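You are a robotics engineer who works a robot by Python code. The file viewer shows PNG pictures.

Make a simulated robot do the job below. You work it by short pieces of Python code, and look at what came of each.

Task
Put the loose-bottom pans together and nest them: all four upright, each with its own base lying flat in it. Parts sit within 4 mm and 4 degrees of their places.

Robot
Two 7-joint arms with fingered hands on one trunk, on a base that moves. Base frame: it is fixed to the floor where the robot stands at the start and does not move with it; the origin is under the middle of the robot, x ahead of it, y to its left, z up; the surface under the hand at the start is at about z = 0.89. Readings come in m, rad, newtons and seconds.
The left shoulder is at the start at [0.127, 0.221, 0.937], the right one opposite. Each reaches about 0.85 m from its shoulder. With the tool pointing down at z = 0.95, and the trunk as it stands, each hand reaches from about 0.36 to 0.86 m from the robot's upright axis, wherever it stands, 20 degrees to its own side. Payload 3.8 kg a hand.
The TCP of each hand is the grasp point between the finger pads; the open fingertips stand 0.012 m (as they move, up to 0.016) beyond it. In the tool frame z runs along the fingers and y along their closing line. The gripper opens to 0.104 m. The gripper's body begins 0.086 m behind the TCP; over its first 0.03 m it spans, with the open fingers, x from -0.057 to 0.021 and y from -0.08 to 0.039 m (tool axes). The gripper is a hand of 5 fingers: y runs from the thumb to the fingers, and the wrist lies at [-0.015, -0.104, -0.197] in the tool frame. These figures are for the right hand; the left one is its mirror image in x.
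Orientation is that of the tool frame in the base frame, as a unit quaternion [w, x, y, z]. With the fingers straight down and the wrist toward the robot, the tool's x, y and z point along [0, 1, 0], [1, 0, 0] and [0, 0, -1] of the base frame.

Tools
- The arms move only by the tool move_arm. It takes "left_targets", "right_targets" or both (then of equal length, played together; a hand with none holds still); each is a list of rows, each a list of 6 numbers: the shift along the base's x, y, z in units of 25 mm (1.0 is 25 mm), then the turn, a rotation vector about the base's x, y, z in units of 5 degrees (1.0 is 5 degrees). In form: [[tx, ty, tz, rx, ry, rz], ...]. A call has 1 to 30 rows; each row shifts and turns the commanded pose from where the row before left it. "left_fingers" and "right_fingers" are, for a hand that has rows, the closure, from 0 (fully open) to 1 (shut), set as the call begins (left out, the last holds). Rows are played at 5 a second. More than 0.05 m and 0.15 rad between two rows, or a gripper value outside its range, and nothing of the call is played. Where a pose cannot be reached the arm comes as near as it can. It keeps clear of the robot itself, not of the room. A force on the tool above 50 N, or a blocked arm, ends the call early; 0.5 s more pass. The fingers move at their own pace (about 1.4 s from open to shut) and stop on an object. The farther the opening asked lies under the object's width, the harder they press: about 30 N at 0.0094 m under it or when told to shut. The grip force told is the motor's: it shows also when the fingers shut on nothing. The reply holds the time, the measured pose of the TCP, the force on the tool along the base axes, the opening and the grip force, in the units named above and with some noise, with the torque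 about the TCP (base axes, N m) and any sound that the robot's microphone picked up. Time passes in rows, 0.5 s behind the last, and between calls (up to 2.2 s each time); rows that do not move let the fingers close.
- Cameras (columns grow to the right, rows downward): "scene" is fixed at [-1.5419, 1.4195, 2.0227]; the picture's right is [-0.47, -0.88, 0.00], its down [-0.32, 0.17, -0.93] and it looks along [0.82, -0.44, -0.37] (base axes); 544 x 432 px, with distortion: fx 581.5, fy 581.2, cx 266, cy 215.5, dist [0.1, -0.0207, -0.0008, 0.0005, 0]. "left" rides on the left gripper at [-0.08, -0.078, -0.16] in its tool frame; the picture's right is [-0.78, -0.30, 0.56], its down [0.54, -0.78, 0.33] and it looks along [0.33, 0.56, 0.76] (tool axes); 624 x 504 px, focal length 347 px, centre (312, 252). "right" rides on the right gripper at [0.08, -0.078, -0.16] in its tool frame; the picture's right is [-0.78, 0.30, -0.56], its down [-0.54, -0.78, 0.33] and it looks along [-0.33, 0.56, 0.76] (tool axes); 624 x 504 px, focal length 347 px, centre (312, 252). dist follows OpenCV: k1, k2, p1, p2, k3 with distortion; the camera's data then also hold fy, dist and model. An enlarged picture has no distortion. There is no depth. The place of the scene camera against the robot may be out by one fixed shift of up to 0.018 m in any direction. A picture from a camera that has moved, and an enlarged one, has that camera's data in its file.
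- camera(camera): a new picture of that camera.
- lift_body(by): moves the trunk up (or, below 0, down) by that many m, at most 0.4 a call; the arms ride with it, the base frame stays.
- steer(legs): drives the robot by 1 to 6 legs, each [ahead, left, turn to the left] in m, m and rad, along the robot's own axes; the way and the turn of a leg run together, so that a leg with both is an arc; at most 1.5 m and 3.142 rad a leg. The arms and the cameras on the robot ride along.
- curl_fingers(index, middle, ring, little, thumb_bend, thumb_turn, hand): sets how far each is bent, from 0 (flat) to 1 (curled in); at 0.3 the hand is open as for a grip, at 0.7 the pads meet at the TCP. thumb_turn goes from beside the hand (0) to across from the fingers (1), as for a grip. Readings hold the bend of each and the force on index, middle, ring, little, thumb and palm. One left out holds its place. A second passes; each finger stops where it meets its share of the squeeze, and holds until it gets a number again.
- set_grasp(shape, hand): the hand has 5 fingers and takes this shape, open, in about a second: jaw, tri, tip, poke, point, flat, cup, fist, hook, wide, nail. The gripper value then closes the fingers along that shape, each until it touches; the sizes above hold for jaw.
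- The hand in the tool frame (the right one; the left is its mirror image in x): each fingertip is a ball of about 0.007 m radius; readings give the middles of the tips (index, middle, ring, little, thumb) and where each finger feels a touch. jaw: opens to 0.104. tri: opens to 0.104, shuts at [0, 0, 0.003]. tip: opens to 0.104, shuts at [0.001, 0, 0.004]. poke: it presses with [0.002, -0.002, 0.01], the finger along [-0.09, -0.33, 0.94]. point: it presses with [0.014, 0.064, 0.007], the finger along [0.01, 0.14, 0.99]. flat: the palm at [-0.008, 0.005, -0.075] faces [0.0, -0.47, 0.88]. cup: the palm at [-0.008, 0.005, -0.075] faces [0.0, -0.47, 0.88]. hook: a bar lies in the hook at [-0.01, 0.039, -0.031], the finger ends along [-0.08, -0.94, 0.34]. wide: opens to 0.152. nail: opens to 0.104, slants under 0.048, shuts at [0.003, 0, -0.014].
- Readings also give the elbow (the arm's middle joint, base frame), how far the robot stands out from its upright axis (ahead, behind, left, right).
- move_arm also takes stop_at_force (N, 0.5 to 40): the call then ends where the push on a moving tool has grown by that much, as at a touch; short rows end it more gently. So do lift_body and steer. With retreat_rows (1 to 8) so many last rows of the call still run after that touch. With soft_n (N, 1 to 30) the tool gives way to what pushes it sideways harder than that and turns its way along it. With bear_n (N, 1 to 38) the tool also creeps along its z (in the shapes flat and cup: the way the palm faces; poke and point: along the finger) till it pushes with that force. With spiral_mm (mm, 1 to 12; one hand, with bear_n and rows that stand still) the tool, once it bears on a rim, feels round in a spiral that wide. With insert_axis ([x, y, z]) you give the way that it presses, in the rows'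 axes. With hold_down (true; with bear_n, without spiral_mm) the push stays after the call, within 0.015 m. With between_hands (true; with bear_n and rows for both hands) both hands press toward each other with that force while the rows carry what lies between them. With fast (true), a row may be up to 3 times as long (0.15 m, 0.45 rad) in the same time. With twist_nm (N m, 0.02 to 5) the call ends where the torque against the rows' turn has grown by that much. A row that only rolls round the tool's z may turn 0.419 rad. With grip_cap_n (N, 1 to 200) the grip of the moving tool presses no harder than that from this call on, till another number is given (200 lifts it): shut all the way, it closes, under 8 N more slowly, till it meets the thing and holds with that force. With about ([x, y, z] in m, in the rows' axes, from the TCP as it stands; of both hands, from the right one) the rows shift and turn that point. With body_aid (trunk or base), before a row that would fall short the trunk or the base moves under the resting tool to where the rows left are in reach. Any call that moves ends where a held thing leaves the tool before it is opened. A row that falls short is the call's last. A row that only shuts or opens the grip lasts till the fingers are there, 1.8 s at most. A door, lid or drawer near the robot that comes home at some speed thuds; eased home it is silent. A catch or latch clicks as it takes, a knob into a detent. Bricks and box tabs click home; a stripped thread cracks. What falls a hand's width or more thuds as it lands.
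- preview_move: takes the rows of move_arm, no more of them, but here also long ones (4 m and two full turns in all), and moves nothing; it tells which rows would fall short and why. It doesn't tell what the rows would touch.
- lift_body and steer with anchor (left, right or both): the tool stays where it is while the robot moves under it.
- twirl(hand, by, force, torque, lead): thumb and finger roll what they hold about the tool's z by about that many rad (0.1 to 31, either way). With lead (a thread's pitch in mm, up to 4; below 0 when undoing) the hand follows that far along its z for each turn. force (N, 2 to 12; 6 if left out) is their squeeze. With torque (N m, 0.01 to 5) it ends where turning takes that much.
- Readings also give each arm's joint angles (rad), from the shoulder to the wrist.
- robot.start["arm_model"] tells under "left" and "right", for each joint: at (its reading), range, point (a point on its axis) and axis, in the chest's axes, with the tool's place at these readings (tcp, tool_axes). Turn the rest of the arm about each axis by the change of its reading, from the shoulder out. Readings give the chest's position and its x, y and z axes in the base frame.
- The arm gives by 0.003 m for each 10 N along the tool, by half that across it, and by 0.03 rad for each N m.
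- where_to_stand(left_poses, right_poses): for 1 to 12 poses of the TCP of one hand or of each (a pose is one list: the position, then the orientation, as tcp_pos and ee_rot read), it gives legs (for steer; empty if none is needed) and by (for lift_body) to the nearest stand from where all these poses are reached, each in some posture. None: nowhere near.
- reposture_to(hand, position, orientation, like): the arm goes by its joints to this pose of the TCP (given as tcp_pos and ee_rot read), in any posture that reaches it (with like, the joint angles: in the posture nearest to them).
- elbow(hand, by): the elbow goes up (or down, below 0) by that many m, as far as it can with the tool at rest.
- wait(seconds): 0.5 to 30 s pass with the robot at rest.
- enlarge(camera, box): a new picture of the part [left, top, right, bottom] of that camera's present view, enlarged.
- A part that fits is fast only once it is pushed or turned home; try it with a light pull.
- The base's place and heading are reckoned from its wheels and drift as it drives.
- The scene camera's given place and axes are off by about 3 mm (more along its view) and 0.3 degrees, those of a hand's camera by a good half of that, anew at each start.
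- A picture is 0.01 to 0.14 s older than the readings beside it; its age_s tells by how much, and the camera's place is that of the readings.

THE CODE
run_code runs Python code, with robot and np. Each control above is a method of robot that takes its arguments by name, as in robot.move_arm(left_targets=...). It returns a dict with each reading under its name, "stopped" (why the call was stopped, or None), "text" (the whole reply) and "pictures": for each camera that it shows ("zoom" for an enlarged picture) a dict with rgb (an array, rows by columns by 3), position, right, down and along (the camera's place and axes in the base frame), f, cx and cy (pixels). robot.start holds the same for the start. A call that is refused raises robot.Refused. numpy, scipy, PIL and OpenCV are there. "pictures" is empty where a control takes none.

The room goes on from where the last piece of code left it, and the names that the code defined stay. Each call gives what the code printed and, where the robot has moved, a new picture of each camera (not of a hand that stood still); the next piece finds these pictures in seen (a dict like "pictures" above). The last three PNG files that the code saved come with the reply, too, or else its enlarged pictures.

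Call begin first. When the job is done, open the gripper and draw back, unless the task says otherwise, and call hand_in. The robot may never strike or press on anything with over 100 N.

Request:
begin()

```text
The code runs in /workdir/runs/start0.
t: 0.0
left_tcp_pos: [0.3869, 0.4245, 1.1704]
left_ee_rot: [0.0, 0.707, 0.707, 0.0]
left_ft_force: [-0.5, -0.7, 0.2]
left_wrist_torque: [-0.01, -0.03, -0.03]
left_width: 0.1037
left_grip_force: 0.0
left_shape: jaw
left_bend: [0.3, 0.3, 0.3, 0.3, 0.3, 0.97]
left_finger forces: [0.0, 0.0, 0.0, 0.0, 0.0, 0.0]
left_fingertips: [[-0.0059, 0.0584, 0.0027], [0.0108, 0.059, 0.004], [0.028, 0.0603, 0.0005], [0.0429, 0.0566, -0.0192], [-0.0002, -0.0589, 0.0023]]
left_joint angles: [0.644, 2.033, 0.798, 1.424, 1.963, -1.925, 0.199]
left_elbow: [0.1153, 0.4737, 1.0849]
right_tcp_pos: [0.5726, -0.017, 1.2074]
right_ee_rot: [0.0, 0.707, 0.707, 0.0]
right_ft_force: [-0.5, 0.0, 0.0]
right_wrist_torque: [0.01, 0.04, -0.05]
right_width: 0.1035
right_grip_force: 0.0
right_shape: jaw
right_bend: [0.3, 0.3, 0.3, 0.3, 0.3, 0.97]
right_finger forces: [0.1, 0.1, 0.1, 0.1, 0.1, 0.0]
right_fingertips: [[0.0053, 0.0572, 0.0024], [-0.0109, 0.0592, 0.0041], [-0.0279, 0.0583, 0.0], [-0.0426, 0.058, -0.0191], [0.0001, -0.0592, 0.002]]
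right_joint angles: [2.812, -0.026, -1.164, 0.593, -1.815, 1.934, -2.532]
right_elbow: [0.3195, -0.1874, 1.1548]
trunk travel left (down, up): [-0.05, 0.406]
robot x, y, heading: [-0.0004, -0.0015, 0.0]
stands out: [0.649, 0.316, 0.54, 0.301]
chest position: [0.0917, 0.0003, 0.9525]
chest axes: [[0.9097, -0.0001, -0.4153], [0.0, 1.0, -0.0001], [0.4153, 0.0001, 0.9097]]
at 0 s; pictures: scene, right, left
```

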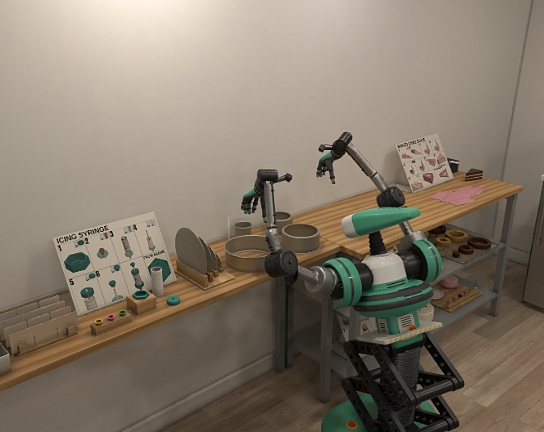

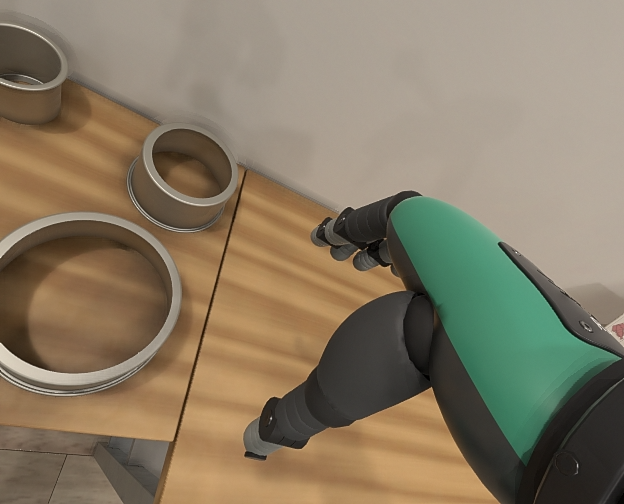

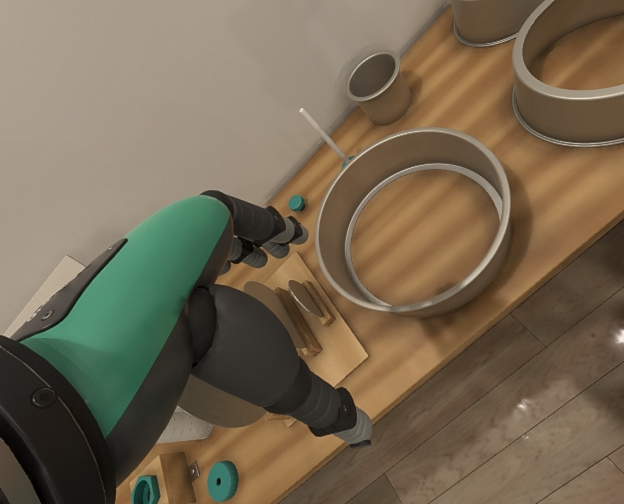

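```python
print(robot.start.keys())
print(robot.start['arm_model'])
r=robot.enlarge(camera='scene', box=[160,190,340,310])
for k,v in r['pictures'].items(): print(k,{a:b for a,b in v.items() if a!='rgb'}, v['rgb'].shape)
for k,v in robot.start['pictures'].items(): print(k,{a:b for a,b in v.items() if a!='rgb'}, v['rgb'].shape)
r=robot.enlarge(camera='scene', box=[165,215,245,295])
```

```text
dict_keys(['stopped', 'text', 't', 'left_tcp_pos', 'left_ee_rot', 'left_ft_force', 'left_wrist_torque', 'left_width', 'left_grip_force', 'left_shape', 'left_bend', 'left_finger forces', 'left_fingertips', 'left_joint angles', 'left_elbow', 'right_tcp_pos', 'right_ee_rot', 'right_ft_force', 'right_wrist_torque', 'right_width', 'right_grip_force', 'right_shape', 'right_bend', 'right_finger forces', 'right_fingertips', 'right_joint angles', 'right_elbow', 'trunk travel left (down, up)', 'robot x, y, heading', 'stands out', 'chest position', 'chest axes', 'pictures', 'arm_model'])
{'left': {'at': [0.64385, 2.03296, 0.79831, 1.42489, 1.96384, -1.92562, 0.19932], 'range': [[-1.15192, 2.96706], [-0.40143, 2.56563], [-2.56563, 2.56563], [0.03491, 2.51327], [-2.86234, 2.86234], [-2.00713, 2.00713], [-3.00197, 3.00197]], 'point': [[0.0396, 0.152, 0.0002], [0.0396, 0.221, 0.0002], [0.0161, 0.2994, 0.0314], [-0.0335, 0.4729, 0.1319], [-0.0282, 0.4809, 0.2405], [0.0013, 0.4395, 0.4576], [0.0497, 0.4394, 0.4314]], 'axis': [[0.0001, -1.0, -0.0001], [0.7996, 0.0, 0.6006], [0.2678, -0.895, -0.3566], [0.9478, 0.3113, -0.0694], [-0.1323, 0.186, -0.9736], [-0.095, -0.9801, -0.1743], [-0.8792, 0.0005, 0.4765]], 'slides': [False, False, False, False, False, False, False], 'tcp': [0.1782, 0.4244, 0.3216], 'tool_axes': [[0.0007, 1.0, 0.0003], [0.9097, -0.0008, 0.4154], [0.4154, -0.0001, -0.9097]]}, 'right':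 {'at': [2.81138, -0.02618, -1.16344, 0.59411, -1.81567, 1.93313, -2.5316], 'range': [[-1.15192, 2.96706], [-0.40143, 2.56563], [-2.56563, 2.56563], [0.03491, 2.51327], [-2.86234, 2.86234], [-2.00713, 2.00713], [-3.00197, 3.00197]], 'point': [[0.0396, -0.1522, 0.0001], [0.0396, -0.2212, 0.0001], [0.068, -0.2189, 0.083], [0.1228, -0.1864, 0.2794], [0.1432, -0.1523, 0.381], [0.1553, -0.0329, 0.5689], [0.2036, -0.0328, 0.5427]], 'axis': [[0.0001, -1.0, -0.0001], [0.9461, 0.0001, -0.3239], [0.3238, 0.0262, 0.9458], [-0.8653, -0.3961, 0.3072], [0.0541, 0.5355, 0.8428], [-0.2736, 0.8197, -0.5033], [0.8788, 0.0004, -0.4771]], 'slides': [False, False, False, False, False, False, False], 'tcp': [0.3321, -0.0178, 0.4328], 'tool_axes': [[-0.0003, 1.0, 0.0002], [0.9099, 0.0002, 0.4147], [0.4147, 0.0003, -0.9099]]}}
zoom {'position': array([-1.5419,  1.4195,  2.0227]), 'right': array([-0.4677, -0.8839,  0.    ]), 'down': array([-0.3237,  0.1713, -0.9305]), 'along': array([ 0.8225, -0.4352, -0.3662]), 'f': 1761.6, 'cx': 320.1, 'cy': 113.2, 'age_s': 0.034} (435, 544, 3)
scene {'position': array([-1.5419,  1.4195,  2.0227]), 'right': array([-0.4677, -0.8839,  0.    ]), 'down': array([-0.3237,  0.1713, -0.9305]), 'along': array([ 0.8225, -0.4352, -0.3662]), 'f': 581.5, 'cx': 266.0, 'cy': 215.5, 'fy': 581.2, 'dist': array([ 0.1   , -0.0207, -0.0008,  0.0005,  0.    ]), 'model': 'radial', 'age_s': 0.034} (432, 544, 3)
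right {'position': array([0.4966, 0.0621, 1.3688]), 'right': array([ 0.297 , -0.7763,  0.556 ]), 'down': array([-0.7775, -0.5346, -0.3311]), 'along': array([ 0.5543, -0.334 , -0.7623]), 'f': 347.0, 'cx': 312.0, 'cy': 252.0, 'age_s': 0.047} (504, 624, 3)
left {'position': array([0.3097, 0.3445, 1.3318]), 'right': array([-0.2953, -0.776 , -0.5575]), 'down': array([-0.7767,  0.5347, -0.3329]), 'along': array([ 0.5563,  0.3346, -0.7606]), 'f': 347.0, 'cx': 312.0, 'cy': 252.0, 'age_s': 0.037} (504, 624, 3)
at 0 s; pictures: 002_zoom.png, 003_zoom.png
```

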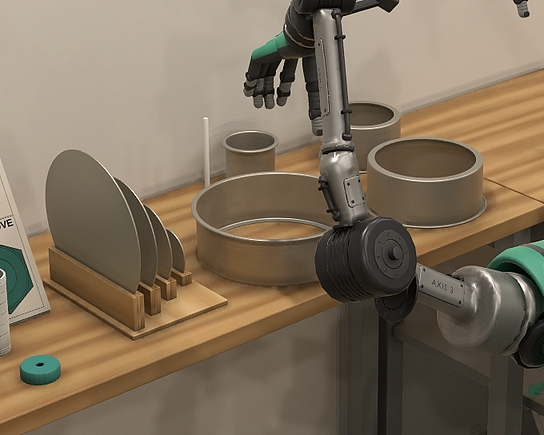

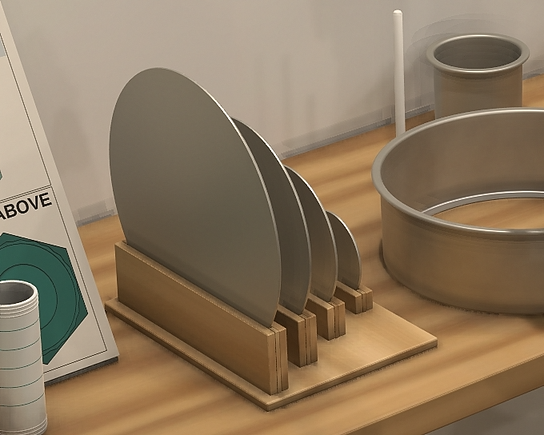

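```python
r=robot.enlarge(camera='right', box=[0,0,300,242])
r=robot.enlarge(camera='right', box=[0,190,270,420])
r=robot.enlarge(camera='left', box=[270,30,570,330])
```

```text
at 0 s; pictures: 004_zoom.png, 005_zoom.png, 006_zoom.png
```

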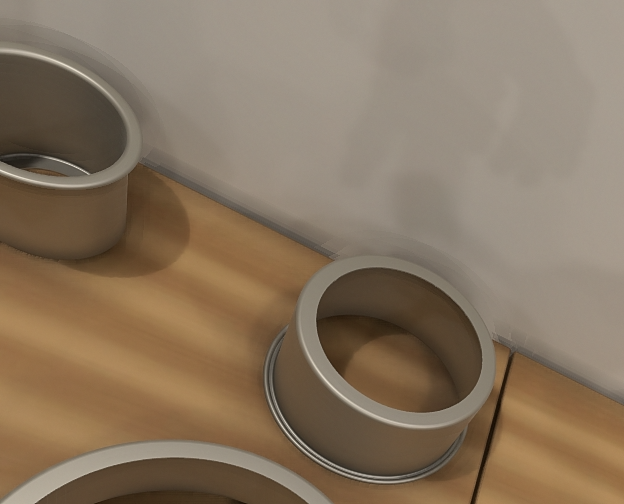

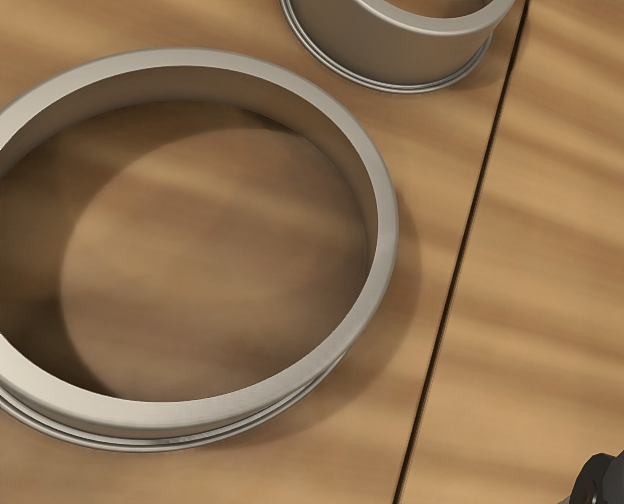

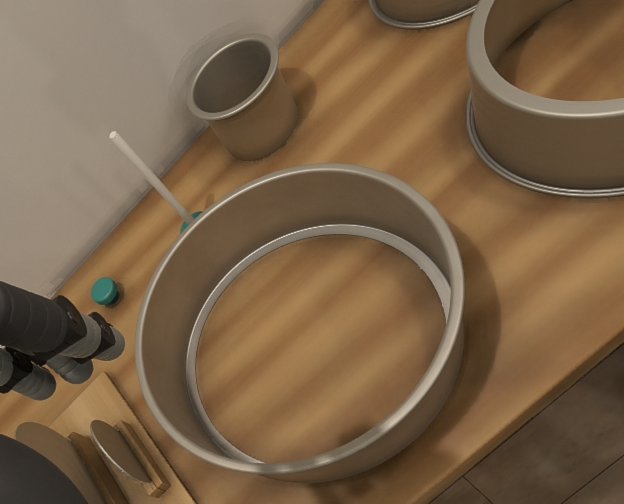

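```python
import numpy as np, cv2
from PIL import Image, ImageDraw
from scipy.spatial.transform import Rotation as Rot
from scipy.optimize import least_squares
np.set_printoptions(precision=4, suppress=True, linewidth=150)
def ray(p,u,v):
    x=(u-p['cx'])/p['f']; y=(v-p['cy'])/p.get('fy',p['f'])
    if 'dist' in p:
        K=np.array([[p['f'],0,p['cx']],[0,p['fy'],p['cy']],[0,0,1]])
        x,y=cv2.undistortPoints(np.array([[[u,v]]],float),K,np.array(p['dist']))[0,0]
    d=np.array(p['along'])+x*np.array(p['right'])+y*np.array(p['down'])
    return np.array(p['position']),d/np.linalg.norm(d)
def bp(p,u,v,z):
    o,d=ray(p,u,v); return o+d*(z-o[2])/d[2]
def proj(p,P):
    P=np.atleast_2d(P)-np.array(p['position'])
    x=P@p['right'];y=P@p['down'];z=P@p['along']
    x=x/z;y=y/z
    if 'dist' in p:
        k1,k2,p1,p2,k3=p['dist'];r2=x*x+y*y
        f=1+k1*r2+k2*r2*r2+k3*r2**3
        x,y=x*f+2*p1*x*y+p2*(r2+2*x*x), y*f+p1*(r2+2*y*y)+2*p2*x*y
    return np.c_[p['cx']+p['f']*x,p['cy']+p.get('fy',p['f'])*y]
def tri(*obs):
    A=np.zeros((3,3));b=np.zeros(3)
    for p,u,v in obs:
        o,d=ray(p,u,v);M=np.eye(3)-np.outer(d,d);A+=M;b+=M@o
    X=np.linalg.solve(A,b)
    return X,[np.round(proj(p,X)[0]-[u,v],1) for p,u,v in obs]
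def fitc(P):
    P=np.array(P);A=np.c_[2*P[:,0],2*P[:,1],np.ones(len(P))]
    s=np.linalg.lstsq(A,(P[:,:2]**2).sum(1),rcond=None)[0]
    r=np.sqrt(s[2]+s[0]**2+s[1]**2)
    return s[:2],r,np.abs(np.hypot(P[:,0]-s[0],P[:,1]-s[1])-r).max()
S0=robot.start['pictures']
L=S0['left'];R=S0['right'];SC=S0['scene']
for z in [0.89,0.95,0.96,0.97,0.98]:
    print(z)
    print(' A top',fitc([bp(L,u,v,z) for u,v in [(316,240),(340,172),(428,127),(490,150),(511,200),(480,270),(400,316),(340,297)]]))
    print(' B top',fitc([bp(R,u,v,z) for u,v in [(0,243),(80,212),(150,235),(182,295),(150,355),(60,386),(0,365)]]))
    print(' C top',fitc([bp(R,u,v,z) for u,v in [(143,155),(178,123),(222,140),(238,177),(203,206),(160,190)]]))
    print(' D top',fitc([bp(L,u,v,z) for u,v in [(346,89),(358,62),(388,50),(400,63),(390,88),(360,102)]]))
print('table edge',bp(L,624,210,.89),bp(L,250,504,.89),bp(R,0,425,.89),bp(R,175,440,.89),bp(R,245,168,.89), bp(R,70,80,.89))
print('rack',bp(L,368,356,.895),bp(L,297,252,.895),bp(L,289,427,.895))
print('stick',bp(L,347,163,.90), 'cap',bp(L,297,203,.90))
```

```text
0.89
 A top (array([0.6008, 0.389 ]), np.float64(0.14697131365811963), np.float64(0.004049150280930641))
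 B top (array([0.6102, 0.1031]), np.float64(0.1042210281631252), np.float64(0.0015449142982117414))
 C top (array([0.8567, 0.0986]), np.float64(0.07505294938216588), np.float64(0.00189594590603763))
 D top (array([0.8882, 0.2992]), np.float64(0.056724047598463966), np.float64(0.0032545948877673106))
0.95
 A top (array([0.5613, 0.3829]), np.float64(0.12701142497661952), np.float64(0.003499243044951042))
 B top (array([0.596 , 0.0979]), np.float64(0.09116074894469038), np.float64(0.001351316015228629))
 C top (array([0.8116, 0.094 ]), np.float64(0.06564781788064067), np.float64(0.0016583586997684918))
 D top (array([0.8097, 0.3053]), np.float64(0.0490204648553516), np.float64(0.002812594676661874))
0.96
 A top (array([0.5547, 0.3819]), np.float64(0.1236847768630342), np.float64(0.003407591838953908))
 B top (array([0.5936, 0.0971]), np.float64(0.08898403574161477), np.float64(0.001319049634729133))
 C top (array([0.8041, 0.0932]), np.float64(0.06408029596371534), np.float64(0.0016187608320611668))
 D top (array([0.7966, 0.3063]), np.float64(0.04773653439815987), np.float64(0.0027389279748165907))
0.97
 A top (array([0.5481, 0.3809]), np.float64(0.12035812874945376), np.float64(0.0033159406329592855))
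 B top (array([0.5913, 0.0962]), np.float64(0.0868073225385421), np.float64(0.0012867832542325236))
 C top (array([0.7965, 0.0925]), np.float64(0.06251277404679861), np.float64(0.0015791629643452237))
 D top (array([0.7835, 0.3074]), np.float64(0.04645260394098289), np.float64(0.0026652612729560834))
0.98
 A top (array([0.5415, 0.3799]), np.float64(0.11703148063586923), np.float64(0.003224289426961832))
 B top (array([0.5889, 0.0954]), np.float64(0.08463060933546898), np.float64(0.001254516873735137))
 C top (array([0.789 , 0.0917]), np.float64(0.06094525212988053), np.float64(0.0015395650966310362))
 D top (array([0.7704, 0.3084]), np.float64(0.045168673483794115), np.float64(0.002591594571110266))
table edge [0.4489 0.1898 0.89  ] [0.3317 0.7661 0.89  ] [0.4629 0.0948 0.89  ] [ 0.5031 -0.0687  0.89  ] [0.9121 0.0289 0.89  ] [0.8524 0.2915 0.89  ]
rack [0.4365 0.5144 0.895 ] [0.6472 0.5628 0.895 ] [0.3999 0.6658 0.895 ]
stick [0.7381 0.4149 0.9   ] cap [0.7348 0.5278 0.9   ]
at 0 s; pictures: none, as the robot has not moved
```

```python
r=robot.lift_body(by=0.25)
print(r['text'])
```

```text
t: 3.5
left_tcp_pos: [0.3884, 0.4256, 1.4205]
left_ee_rot: [0.0, 0.708, 0.706, 0.002]
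left_ft_force: [1.1, 0.6, 0.2]
left_wrist_torque: [0.01, 0.03, 0.02]
left_width: 0.1037
left_grip_force: 0.0
left_shape: jaw
left_bend: [0.3, 0.3, 0.3, 0.3, 0.3, 0.97]
left_finger forces: [0.0, 0.0, 0.0, 0.1, 0.0, 0.0]
left_fingertips: [[-0.0059, 0.0584, 0.0027], [0.0108, 0.059, 0.004], [0.028, 0.0603, 0.0005], [0.0429, 0.0566, -0.0192], [-0.0002, -0.0589, 0.0023]]
left_joint angles: [0.15, 2.128, 0.607, 1.389, 2.032, -1.621, 0.141]
left_elbow: [0.04, 0.4606, 1.3957]
right_tcp_pos: [0.4955, -0.0161, 1.5357]
right_ee_rot: [0.048, 0.704, 0.707, 0.049]
right_ft_force: [-0.1, 0.9, 1.1]
right_wrist_torque: [0.03, -0.01, -0.03]
right_width: 0.1035
right_grip_force: 0.0
right_shape: jaw
right_bend: [0.3, 0.3, 0.3, 0.3, 0.3, 0.97]
right_finger forces: [0.0, 0.0, 0.1, 0.0, 0.0, 0.0]
right_fingertips: [[0.0053, 0.0572, 0.0024], [-0.0109, 0.0592, 0.0041], [-0.0279, 0.0583, 0.0], [-0.0426, 0.058, -0.0191], [0.0001, -0.0592, 0.002]]
right_joint angles: [2.573, -0.197, -1.251, 0.218, -1.82, 1.775, -2.73]
right_elbow: [0.189, -0.139, 1.4591]
trunk travel left (down, up): [-0.3, 0.156]
robot x, y, heading: [-0.0003, -0.0015, 0.0]
stands out: [0.567, 0.316, 0.529, 0.301]
chest position: [-0.0115, 0.0001, 1.2289]
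chest axes: [[0.9978, -0.0001, -0.0666], [0.0001, 1.0, -0.0003], [0.0666, 0.0003, 0.9978]]
the right hand was carried 0.078 m aside
at 4 s; pictures: scene, right, left
```

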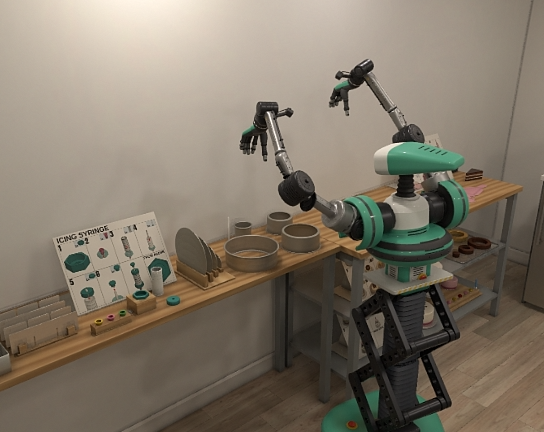

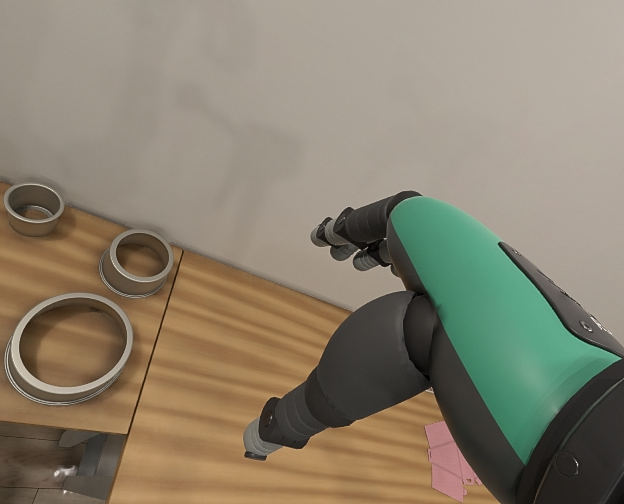

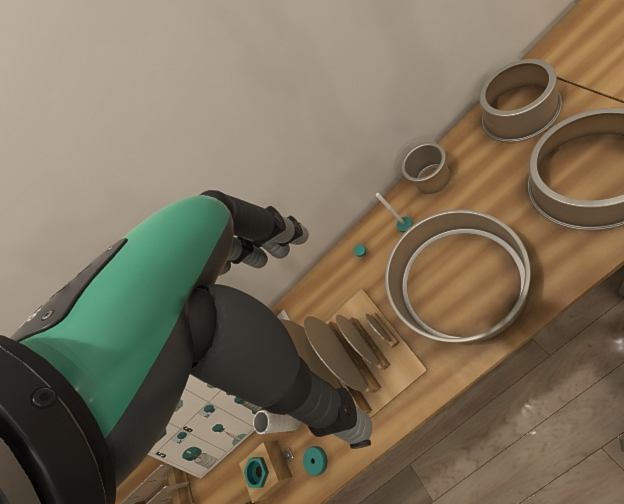

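```python
S1=dict(seen)
Z={}
Z['l1']=robot.enlarge(camera='left', box=[270,270,440,420])['pictures']['zoom']
Z['s1']=robot.enlarge(camera='scene', box=[215,200,325,285])['pictures']['zoom']
Z['l2']=robot.enlarge(camera='left', box=[345,130,555,350])['pictures']['zoom']
AM=robot.start['arm_model']
def fk(side,q,full=False):
    m=AM[side];Rm=np.eye(3);t=np.zeros(3);pts=[];axs=[]
    for i in range(7):
        a=np.array(m['axis'][i]);a=a/np.linalg.norm(a);p=np.array(m['point'][i])
        pts.append(Rm@p+t);axs.append(Rm@a)
        Ri=Rot.from_rotvec(a*(q[i]-m['at'][i])).as_matrix()
        t=t+Rm@(p-Ri@p);Rm=Rm@Ri
    P=Rm@np.array(m['tcp'])+t;T=Rm@np.array(m['tool_axes']).T
    return (P,T,np.array(pts),np.array(axs)) if full else (P,T)
def chest(r): return np.array(r['chest position']),np.array(r['chest axes']).T
def q2R(q): return Rot.from_quat([q[1],q[2],q[3],q[0]]).as_matrix()
def R2q(Rm):
    q=Rot.from_matrix(Rm).as_quat();return [float(q[3]),float(q[0]),float(q[1]),float(q[2])]
c,C=chest(r)
for s in ['left','right']:
    P,T=fk(s,r[s+'_joint angles']);print(c+C@P,r[s+'_tcp_pos'],R2q(C@T),r[s+'_ee_rot'])
```

```text
[0.386  0.4246 1.421 ] [0.3884, 0.4256, 1.4205] [0.0004074688740961129, 0.7078879754149704, 0.7063224127213443, 0.001759977133324772] [0.0, 0.708, 0.706, 0.002]
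[ 0.4927 -0.0175  1.5369] [0.4955, -0.0161, 1.5357] [0.04910691647196285, 0.7040911039574103, 0.7066388687218007, 0.050057340063417034] [0.048, 0.704, 0.707, 0.049]
at 4 s; pictures: 009_zoom.png, 010_zoom.png, 011_zoom.png
```

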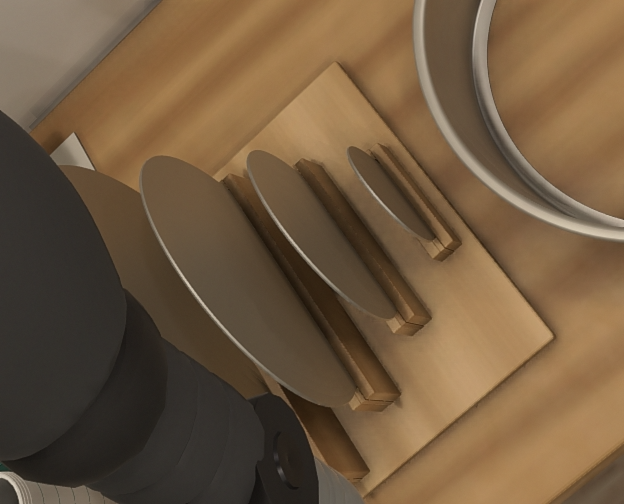

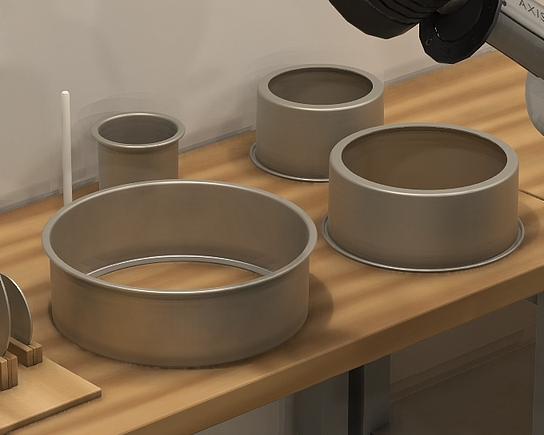

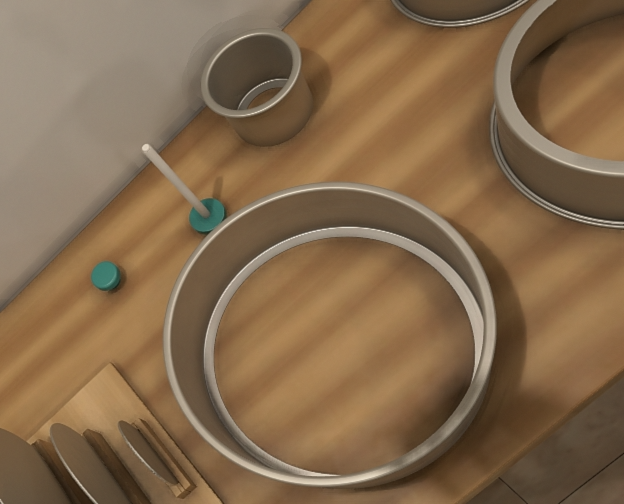

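```python
ST={'r':r}
def upd(r):
    if 'left_tcp_pos' in r: ST['r']=r
    return r
def pose(s):
    r=ST['r'];return np.array(r[s+'_tcp_pos']),q2R(r[s+'_ee_rot'])
def rows_to(P0,R0,P1,R1,step=0.025,astep=0.1,n=None):
    dp=np.array(P1)-P0;rv=Rot.from_matrix(R1@R0.T).as_rotvec()
    if n is None: n=max(1,int(np.ceil(max(np.linalg.norm(dp)/step,np.linalg.norm(rv)/astep))))
    return [list(map(float,np.r_[dp/n/0.025,np.degrees(rv)/n/5]))]*n
def brief(r,s):
    print(s,'t',r['t'],'pos',r[s+'_tcp_pos'],'q',r[s+'_ee_rot'],'F',r[s+'_ft_force'],'T',r[s+'_wrist_torque'],'w',r[s+'_width'],'gf',r[s+'_grip_force'],'ff',r[s+'_finger forces'],'J',r[s+'_joint angles'],'stopped',r['stopped'])
    ex=[l for l in r['text'].split('\n') if not any(l.startswith(k) for k in ['t:','left_','right_','trunk travel','robot x','stands out','chest '])]
    if ex: print('   >>',ex)
def play(s,rows,**kw):
    f=kw.pop('f',None)
    for i in range(0,len(rows),30):
        a={s+'_targets':rows[i:i+30]}
        if f is not None:a[s+'_fingers']=f
        r=upd(robot.move_arm(**a,**kw))
        if r['stopped']: break
    return r
def goto(s,P1,R1=None,step=0.025,astep=0.1,quiet=False,**kw):
    P0,R0=pose(s)
    if R1 is None:R1=R0
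    r=play(s,rows_to(P0,R0,P1,R1,step,astep),**kw)
    if not quiet:
        brief(r,s);P,Rm=pose(s);print('   err mm',(P-P1)*1000,'deg',np.degrees(Rot.from_matrix(Rm@R1.T).as_rotvec()))
    return r
def ik(s,P,Rm,q0,ch=None,w=0.02):
    c,C=ch if ch is not None else chest(ST['r'])
    Pl=C.T@(np.array(P)-c);Rl=C.T@Rm
    rg=np.array(AM[s]['range']);lo=rg[:,0]+0.03;hi=rg[:,1]-0.03
    q0=np.clip(q0,lo+1e-3,hi-1e-3)
    def f(q):
        p,T=fk(s,q);return np.r_[(p-Pl)*10,Rot.from_matrix(T@Rl.T).as_rotvec()*2,w*(q-q0)]
    o=least_squares(f,q0,bounds=(lo,hi),max_nfev=60)
    e=f(o.x);return o.x,np.linalg.norm(e[:3])/10,np.linalg.norm(e[3:6])/2
def marg(s,q):
    rg=np.array(AM[s]['range']);return np.minimum(q-rg[:,0],rg[:,1]-q).min()
def Rz(d):return Rot.from_euler('z',d,degrees=True).as_matrix()
def Rx(d):return Rot.from_euler('x',d,degrees=True).as_matrix()
def Ry(d):return Rot.from_euler('y',d,degrees=True).as_matrix()
RD=np.array([[0,1,0],[1,0,0],[0,0,-1.]]).T
def frame(y,z):
    z=np.array(z,float);z/=np.linalg.norm(z);y=np.array(y,float);y-=z*(y@z);y/=np.linalg.norm(y);return np.c_[np.cross(y,z),y,z]
CAM={'left':(np.array([-0.08,-0.078,-0.16]),np.array([0.33,0.56,0.76])),'right':(np.array([0.08,-0.078,-0.16]),np.array([-0.33,0.56,0.76]))}
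def cam(n):
    r=robot.camera(camera=n);return r['pictures'][n]
def zoom(n,box): return robot.enlarge(camera=n,box=[int(b) for b in box])['pictures']['zoom']
def zoomat(n,p,P,half):
    u,v=proj(p,P)[0];W,H=p['rgb'].shape[1],p['rgb'].shape[0]
    hx=half;hy=half*H/W
    u=np.clip(u,hx,W-hx);v=np.clip(v,hy,H-hy)
    return zoom(n,[u-hx,v-hy,u+hx,v+hy])
Rl=Ry(25)@RD
P=np.array([0.55,0.52,1.24])
print(ik('left',P,Rl,ST['r']['left_joint angles']))
print(robot.preview_move(left_targets=rows_to(*pose('left'),P,Rl))['text'])
```

```text
(array([-1.0014,  2.5356,  1.0597,  0.21  ,  1.9469, -1.6825, -0.4277]), np.float64(0.01020618889539694), np.float64(0.0541941445507045))
left hand would fall short: row 10, 11 (row 10: joint 2 at its end (1 is at the shoulder); short by 0.004 m and 0.0 rad; the last pose is in reach with the trunk moved by 0.15 m; with body_aid the robot looks for a place from which the rows are in reach)
left fingertips at the last pose, as now bent (base frame): [[0.599, 0.513, 1.214], [0.6, 0.53, 1.212], [0.602, 0.547, 1.215], [0.608, 0.562, 1.234], [0.494, 0.519, 1.264]]
at 4 s; pictures: scene
```

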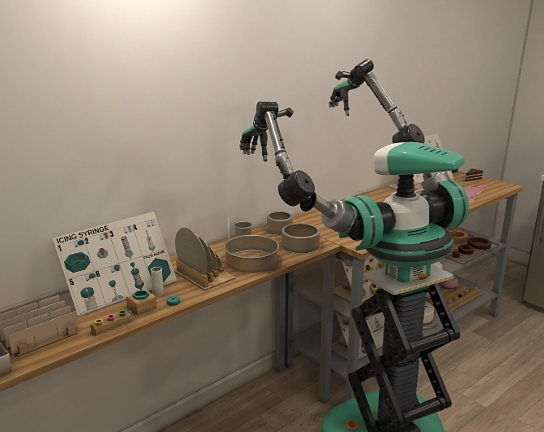

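```python
r=goto('left',[0.42,0.63,1.24],RD,step=0.035)
V={}
V['a']=cam('left')
Z['r1']=zoomat('left',V['a'],[0.53,0.60,0.96],130)
```

```text
left t 6.1 pos [0.4175, 0.6297, 1.2402] q [0.002, 0.706, 0.709, 0.0] F [1.2, -0.2, 0.2] T [0.0, 0.0, 0.0] w 0.1037 gf 0.1 ff [0.0, 0.0, 0.1, 0.1, 0.0, 0.1] J [0.112, 1.74, 0.401, 1.159, 1.782, -1.44, -0.34] stopped None
   >> ["left joints allow a turn about the tool's z of: [0.698, -2.443]"]
   err mm [-2.5 -0.3  0.2] deg [-0.162  -0.162   0.2429]
at 6 s; pictures: scene, left, 016_zoom.png
```

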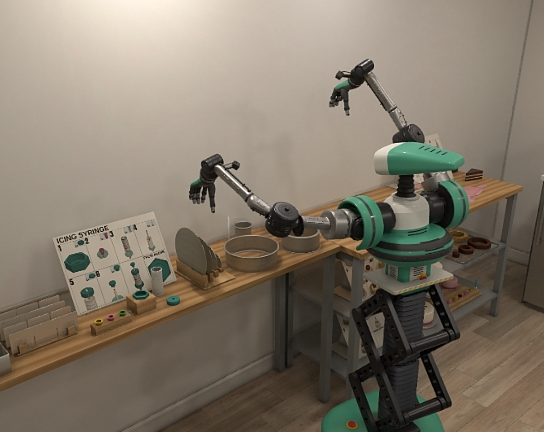

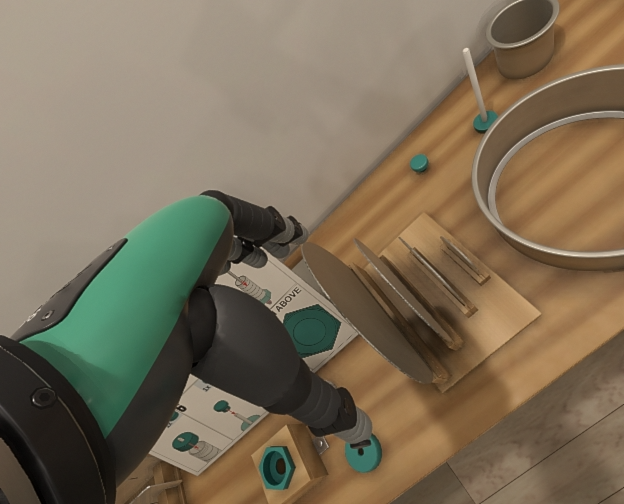

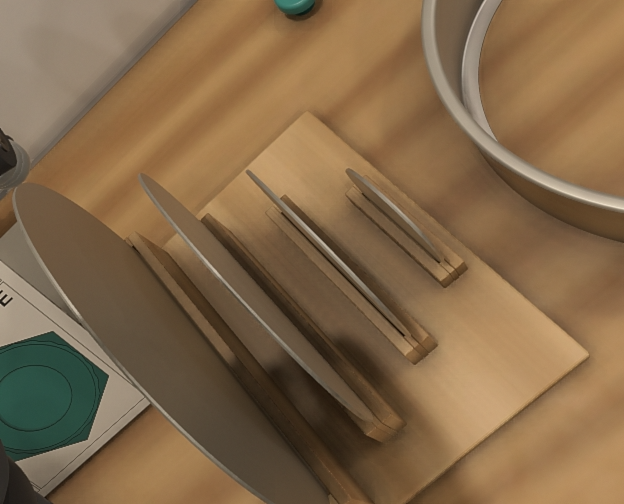

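```python
r=goto('left',[0.45,0.74,1.24],RD,step=0.035)
V['b']=cam('left')
Z['r2']=zoomat('left',V['b'],[0.52,0.61,0.97],130)
r=goto('left',[0.56,0.50,1.24],RD,step=0.035)
V['c']=cam('left')
Z['A1']=zoomat('left',V['c'],[0.555,0.385,0.93],150)
Z['D1']=zoomat('left',V['c'],[0.79,0.305,0.93],70)
```

```text
left t 7.8 pos [0.4406, 0.7042, 1.2388] q [-0.002, 0.707, 0.708, -0.003] F [-1.2, 0.5, -0.6] T [0.04, 0.03, -0.01] w 0.1037 gf 0.1 ff [0.0, 0.0, 0.0, 0.0, 0.0, 0.0] J [-0.784, 2.149, 0.705, 0.178, 2.368, -1.487, -0.867] stopped None
   >> ['left hand out of reach, approached as far as the arm can: row 3 (row 3: the arm is stretched; short by 0.008 m and 0.0 rad)', "left joints allow a turn about the tool's z of: [0.0, 0.0]"]
   err mm [ -9.4 -35.8  -1.2] deg [-0.081   0.4049  0.081 ]
left t 10.4 pos [0.562, 0.4999, 1.2416] q [0.0, 0.706, 0.708, 0.002] F [0.1, -0.2, 0.4] T [0.01, 0.02, 0.0] w 0.1037 gf 0.0 ff [0.0, 0.0, 0.1, 0.0, 0.0, 0.0] J [-0.445, 2.189, 0.515, 1.101, 2.159, -1.089, -0.129] stopped None
   >> ["left joints allow a turn about the tool's z of: [0.698, -1.745]"]
   err mm [ 2.  -0.1  1.6] deg [ 0.1621 -0.1621  0.1621]
at 10 s; pictures: scene, left, 020_zoom.png, 023_zoom.png, 024_zoom.png
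```

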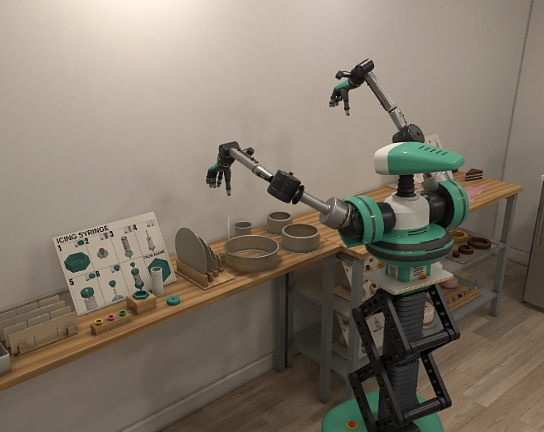

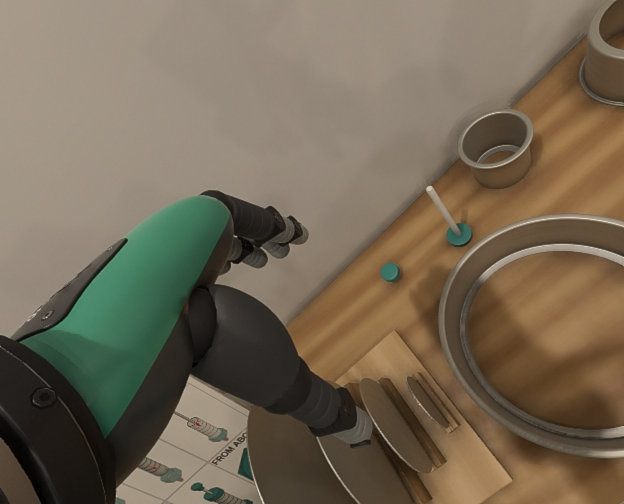

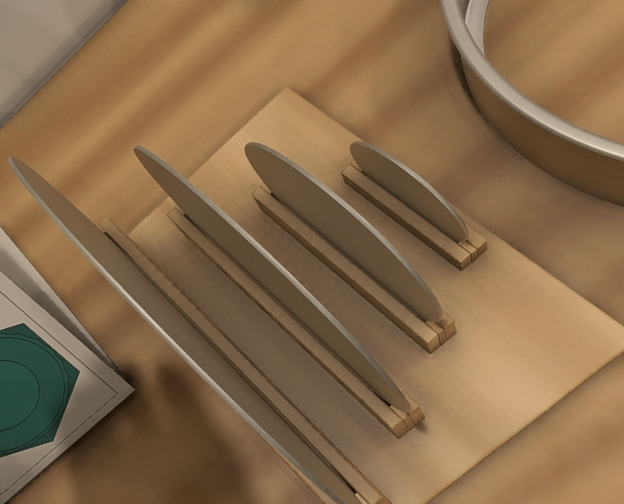

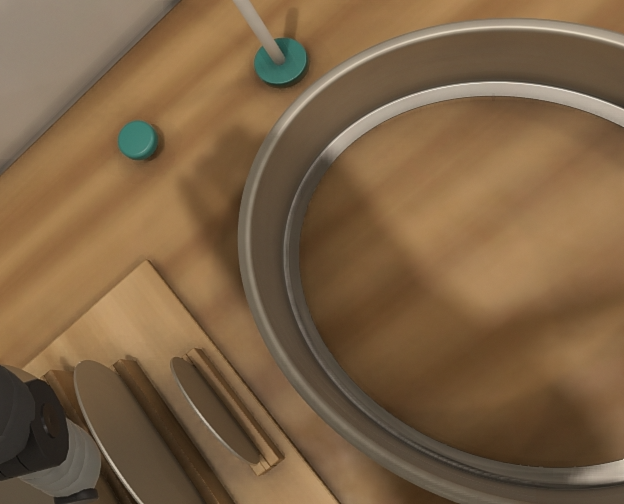

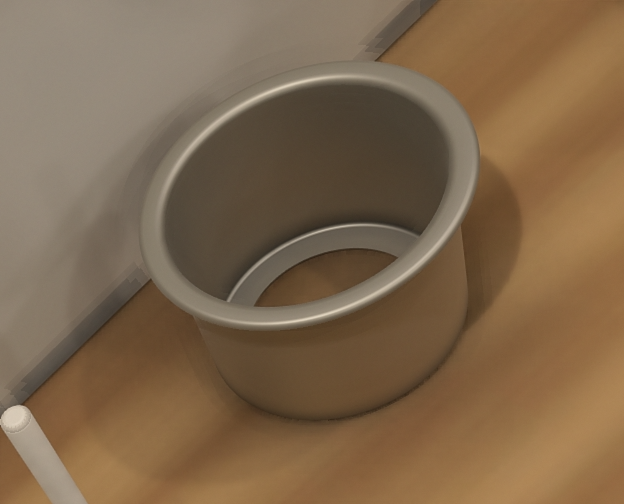

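```python
from scipy.ndimage import map_coordinates, gaussian_filter
def circ(c,r,n=(0,0,1),N=120):
    n=np.array(n,float);n/=np.linalg.norm(n)
    a=np.cross(n,[0,1,0]) if abs(n[1])<0.9 else np.cross(n,[0,0,1]);a/=np.linalg.norm(a);b=np.cross(n,a)
    t=np.linspace(0,2*np.pi,N,endpoint=False)
    return np.array(c)+r*(np.outer(np.cos(t),a)+np.outer(np.sin(t),b))
def overlay(p,curves,name,scale=2,pts=None):
    im=Image.fromarray(np.array(p['rgb']).astype(np.uint8));im=im.resize((im.width*scale,im.height*scale),Image.LANCZOS);d=ImageDraw.Draw(im)
    cols=['red','lime','cyan','yellow','magenta','blue','orange','white']
    for i,cv in enumerate(curves):
        for u,v in (proj(p,cv)+0.5)*scale: d.ellipse([u-1,v-1,u+1,v+1],fill=cols[i%8])
    if name: im.save(name)
    return im
print('corner far',tri((Z['r1'],307,112),(Z['r2'],288,88),(Z['A1'],147,260),(Z['l1'],336,62)))
print('corner near',tri((Z['r1'],590,353),(Z['l1'],555,338),(V['c'],512,481),(L,368,356)))
print('cap',tri((Z['A1'],137,139),(Z['l2'],105,276),(V['a'],419,162),(L,296,202)))
print('stick tip',tri((Z['D1'],15,418),(Z['l2'],145,148),(V['a'],465,49),(L,302,110)))
def fit3(obs,x0,n=(0,0,1),fixz=None):
    # obs: list of (p,[(u,v)..]) ; horizontal circle
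    def f(x):
        e=[];z=x[2] if fixz is None else fixz
        for p,uv in obs:
            cv=proj(p,circ([x[0],x[1],z],x[3],N=1440))
            for q in uv:
                d=np.hypot(*(cv-q).T);i=d.argmin();t=cv[(i+1)%1440]-cv[i-1];t/=np.linalg.norm(t)
                e.append(((q-cv[i])@[t[1],-t[0]])/p['f']*400)
        return np.array(e)
    o=least_squares(f,x0,diff_step=1e-4,x_scale=0.01);return o.x,np.abs(o.fun).max()
print('A rim outer',fit3([(Z['A1'],[(238,245),(270,125),(360,52),(510,18),(620,33),(255,330),(330,425),(450,495)]),(Z['l2'],[(164,335),(200,245),(330,182),(440,215),(495,320),(250,468)])],[.555,.385,.96,.12]))
print('A ledge inner',fit3([(Z['A1'],[(299,255),(330,170),(400,115),(500,96),(620,126),(330,350),(430,437),(560,468)]),(Z['l2'],[(213,355),(250,275),(345,236),(440,273),(475,345),(260,449)])],[.555,.385,.89,.11]))
print('D rim outer',fit3([(Z['D1'],[(140,235),(190,130),(350,61),(440,85),(479,160),(420,275),(270,330),(175,300)]),(Z['l2'],[(201,85),(225,45),(270,29),(301,60),(280,102),(235,117)])],[.79,.305,.96,.047]))
print('D rim inner',fit3([(Z['D1'],[(165,228),(210,140),(340,83),(420,105),(448,165),(395,260),(270,307),(195,285)])],[.79,.305,.96,.04],fixz=.96))
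```

```text
corner far (array([0.6481, 0.5626, 0.8939]), [array([ 1.5, -1.7]), array([0. , 1.7]), array([-1.9, -0. ]), array([ 0.6, -0.2])])
corner near (array([0.4348, 0.513 , 0.8973]), [array([ 1.3, -0.7]), array([-1.9, -1. ]), array([-0.4, -0.1]), array([0.7, 0.6])])
cap (array([0.7269, 0.525 , 0.9096]), [array([-1.6,  0.7]), array([ 0.4, -0.9]), array([ 0.3, -0.6]), array([0.2, 0.8])])
stick tip (array([0.7249, 0.4101, 1.0452]), [array([-5.7, -0.4]), array([ 0.9, -0.4]), array([ 0.9, -0.4]), array([-0.1,  0.5])])
A rim outer (array([0.5538, 0.3801, 0.9617, 0.1216]), np.float64(1.4124904516267165))
A ledge inner (array([0.5501, 0.3797, 0.8986, 0.1015]), np.float64(1.0241722810080087))
D rim outer (array([0.782 , 0.3075, 0.973 , 0.0447]), np.float64(0.7678691495944567))
D rim inner (array([0.7912, 0.3043, 0.96  , 0.0384]), np.float64(0.4501620230743071))
at 10 s; pictures: none, as the robot has not moved
```

```python
Z['s_rack']=zoom('scene',[165,220,255,292])
Z['s_A']=zoom('scene',[205,212,295,284])
Z['s_B']=zoom('scene',[250,195,340,267])
for k in ['s_rack','s_A','s_B']: print({a:b for a,b in Z[k].items() if a!='rgb'},Z[k]['rgb'].shape)
overlay(Z['s_rack'],[],'a.png');overlay(Z['s_A'],[],'b.png');overlay(Z['s_B'],[],'c.png')
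```

```text
{'position': array([-1.5419,  1.4195,  2.0227]), 'right': array([-0.4677, -0.8839,  0.    ]), 'down': array([-0.3237,  0.1713, -0.9305]), 'along': array([ 0.8225, -0.4352, -0.3662]), 'f': 3517.7, 'cx': 609.9, 'cy': -27.5, 'age_s': 0.042} (435, 544, 3)
{'position': array([-1.5419,  1.4195,  2.0227]), 'right': array([-0.4677, -0.8839,  0.    ]), 'down': array([-0.3237,  0.1713, -0.9305]), 'along': array([ 0.8225, -0.4352, -0.3662]), 'f': 3517.7, 'cx': 368.6, 'cy': 20.9, 'age_s': 0.042} (435, 544, 3)
{'position': array([-1.5419,  1.4195,  2.0227]), 'right': array([-0.4677, -0.8839,  0.    ]), 'down': array([-0.3237,  0.1713, -0.9305]), 'along': array([ 0.8225, -0.4352, -0.3662]), 'f': 3517.7, 'cx': 96.9, 'cy': 123.7, 'age_s': 0.042} (435, 544, 3)
at 10 s; pictures: a.png, b.png, c.png
```

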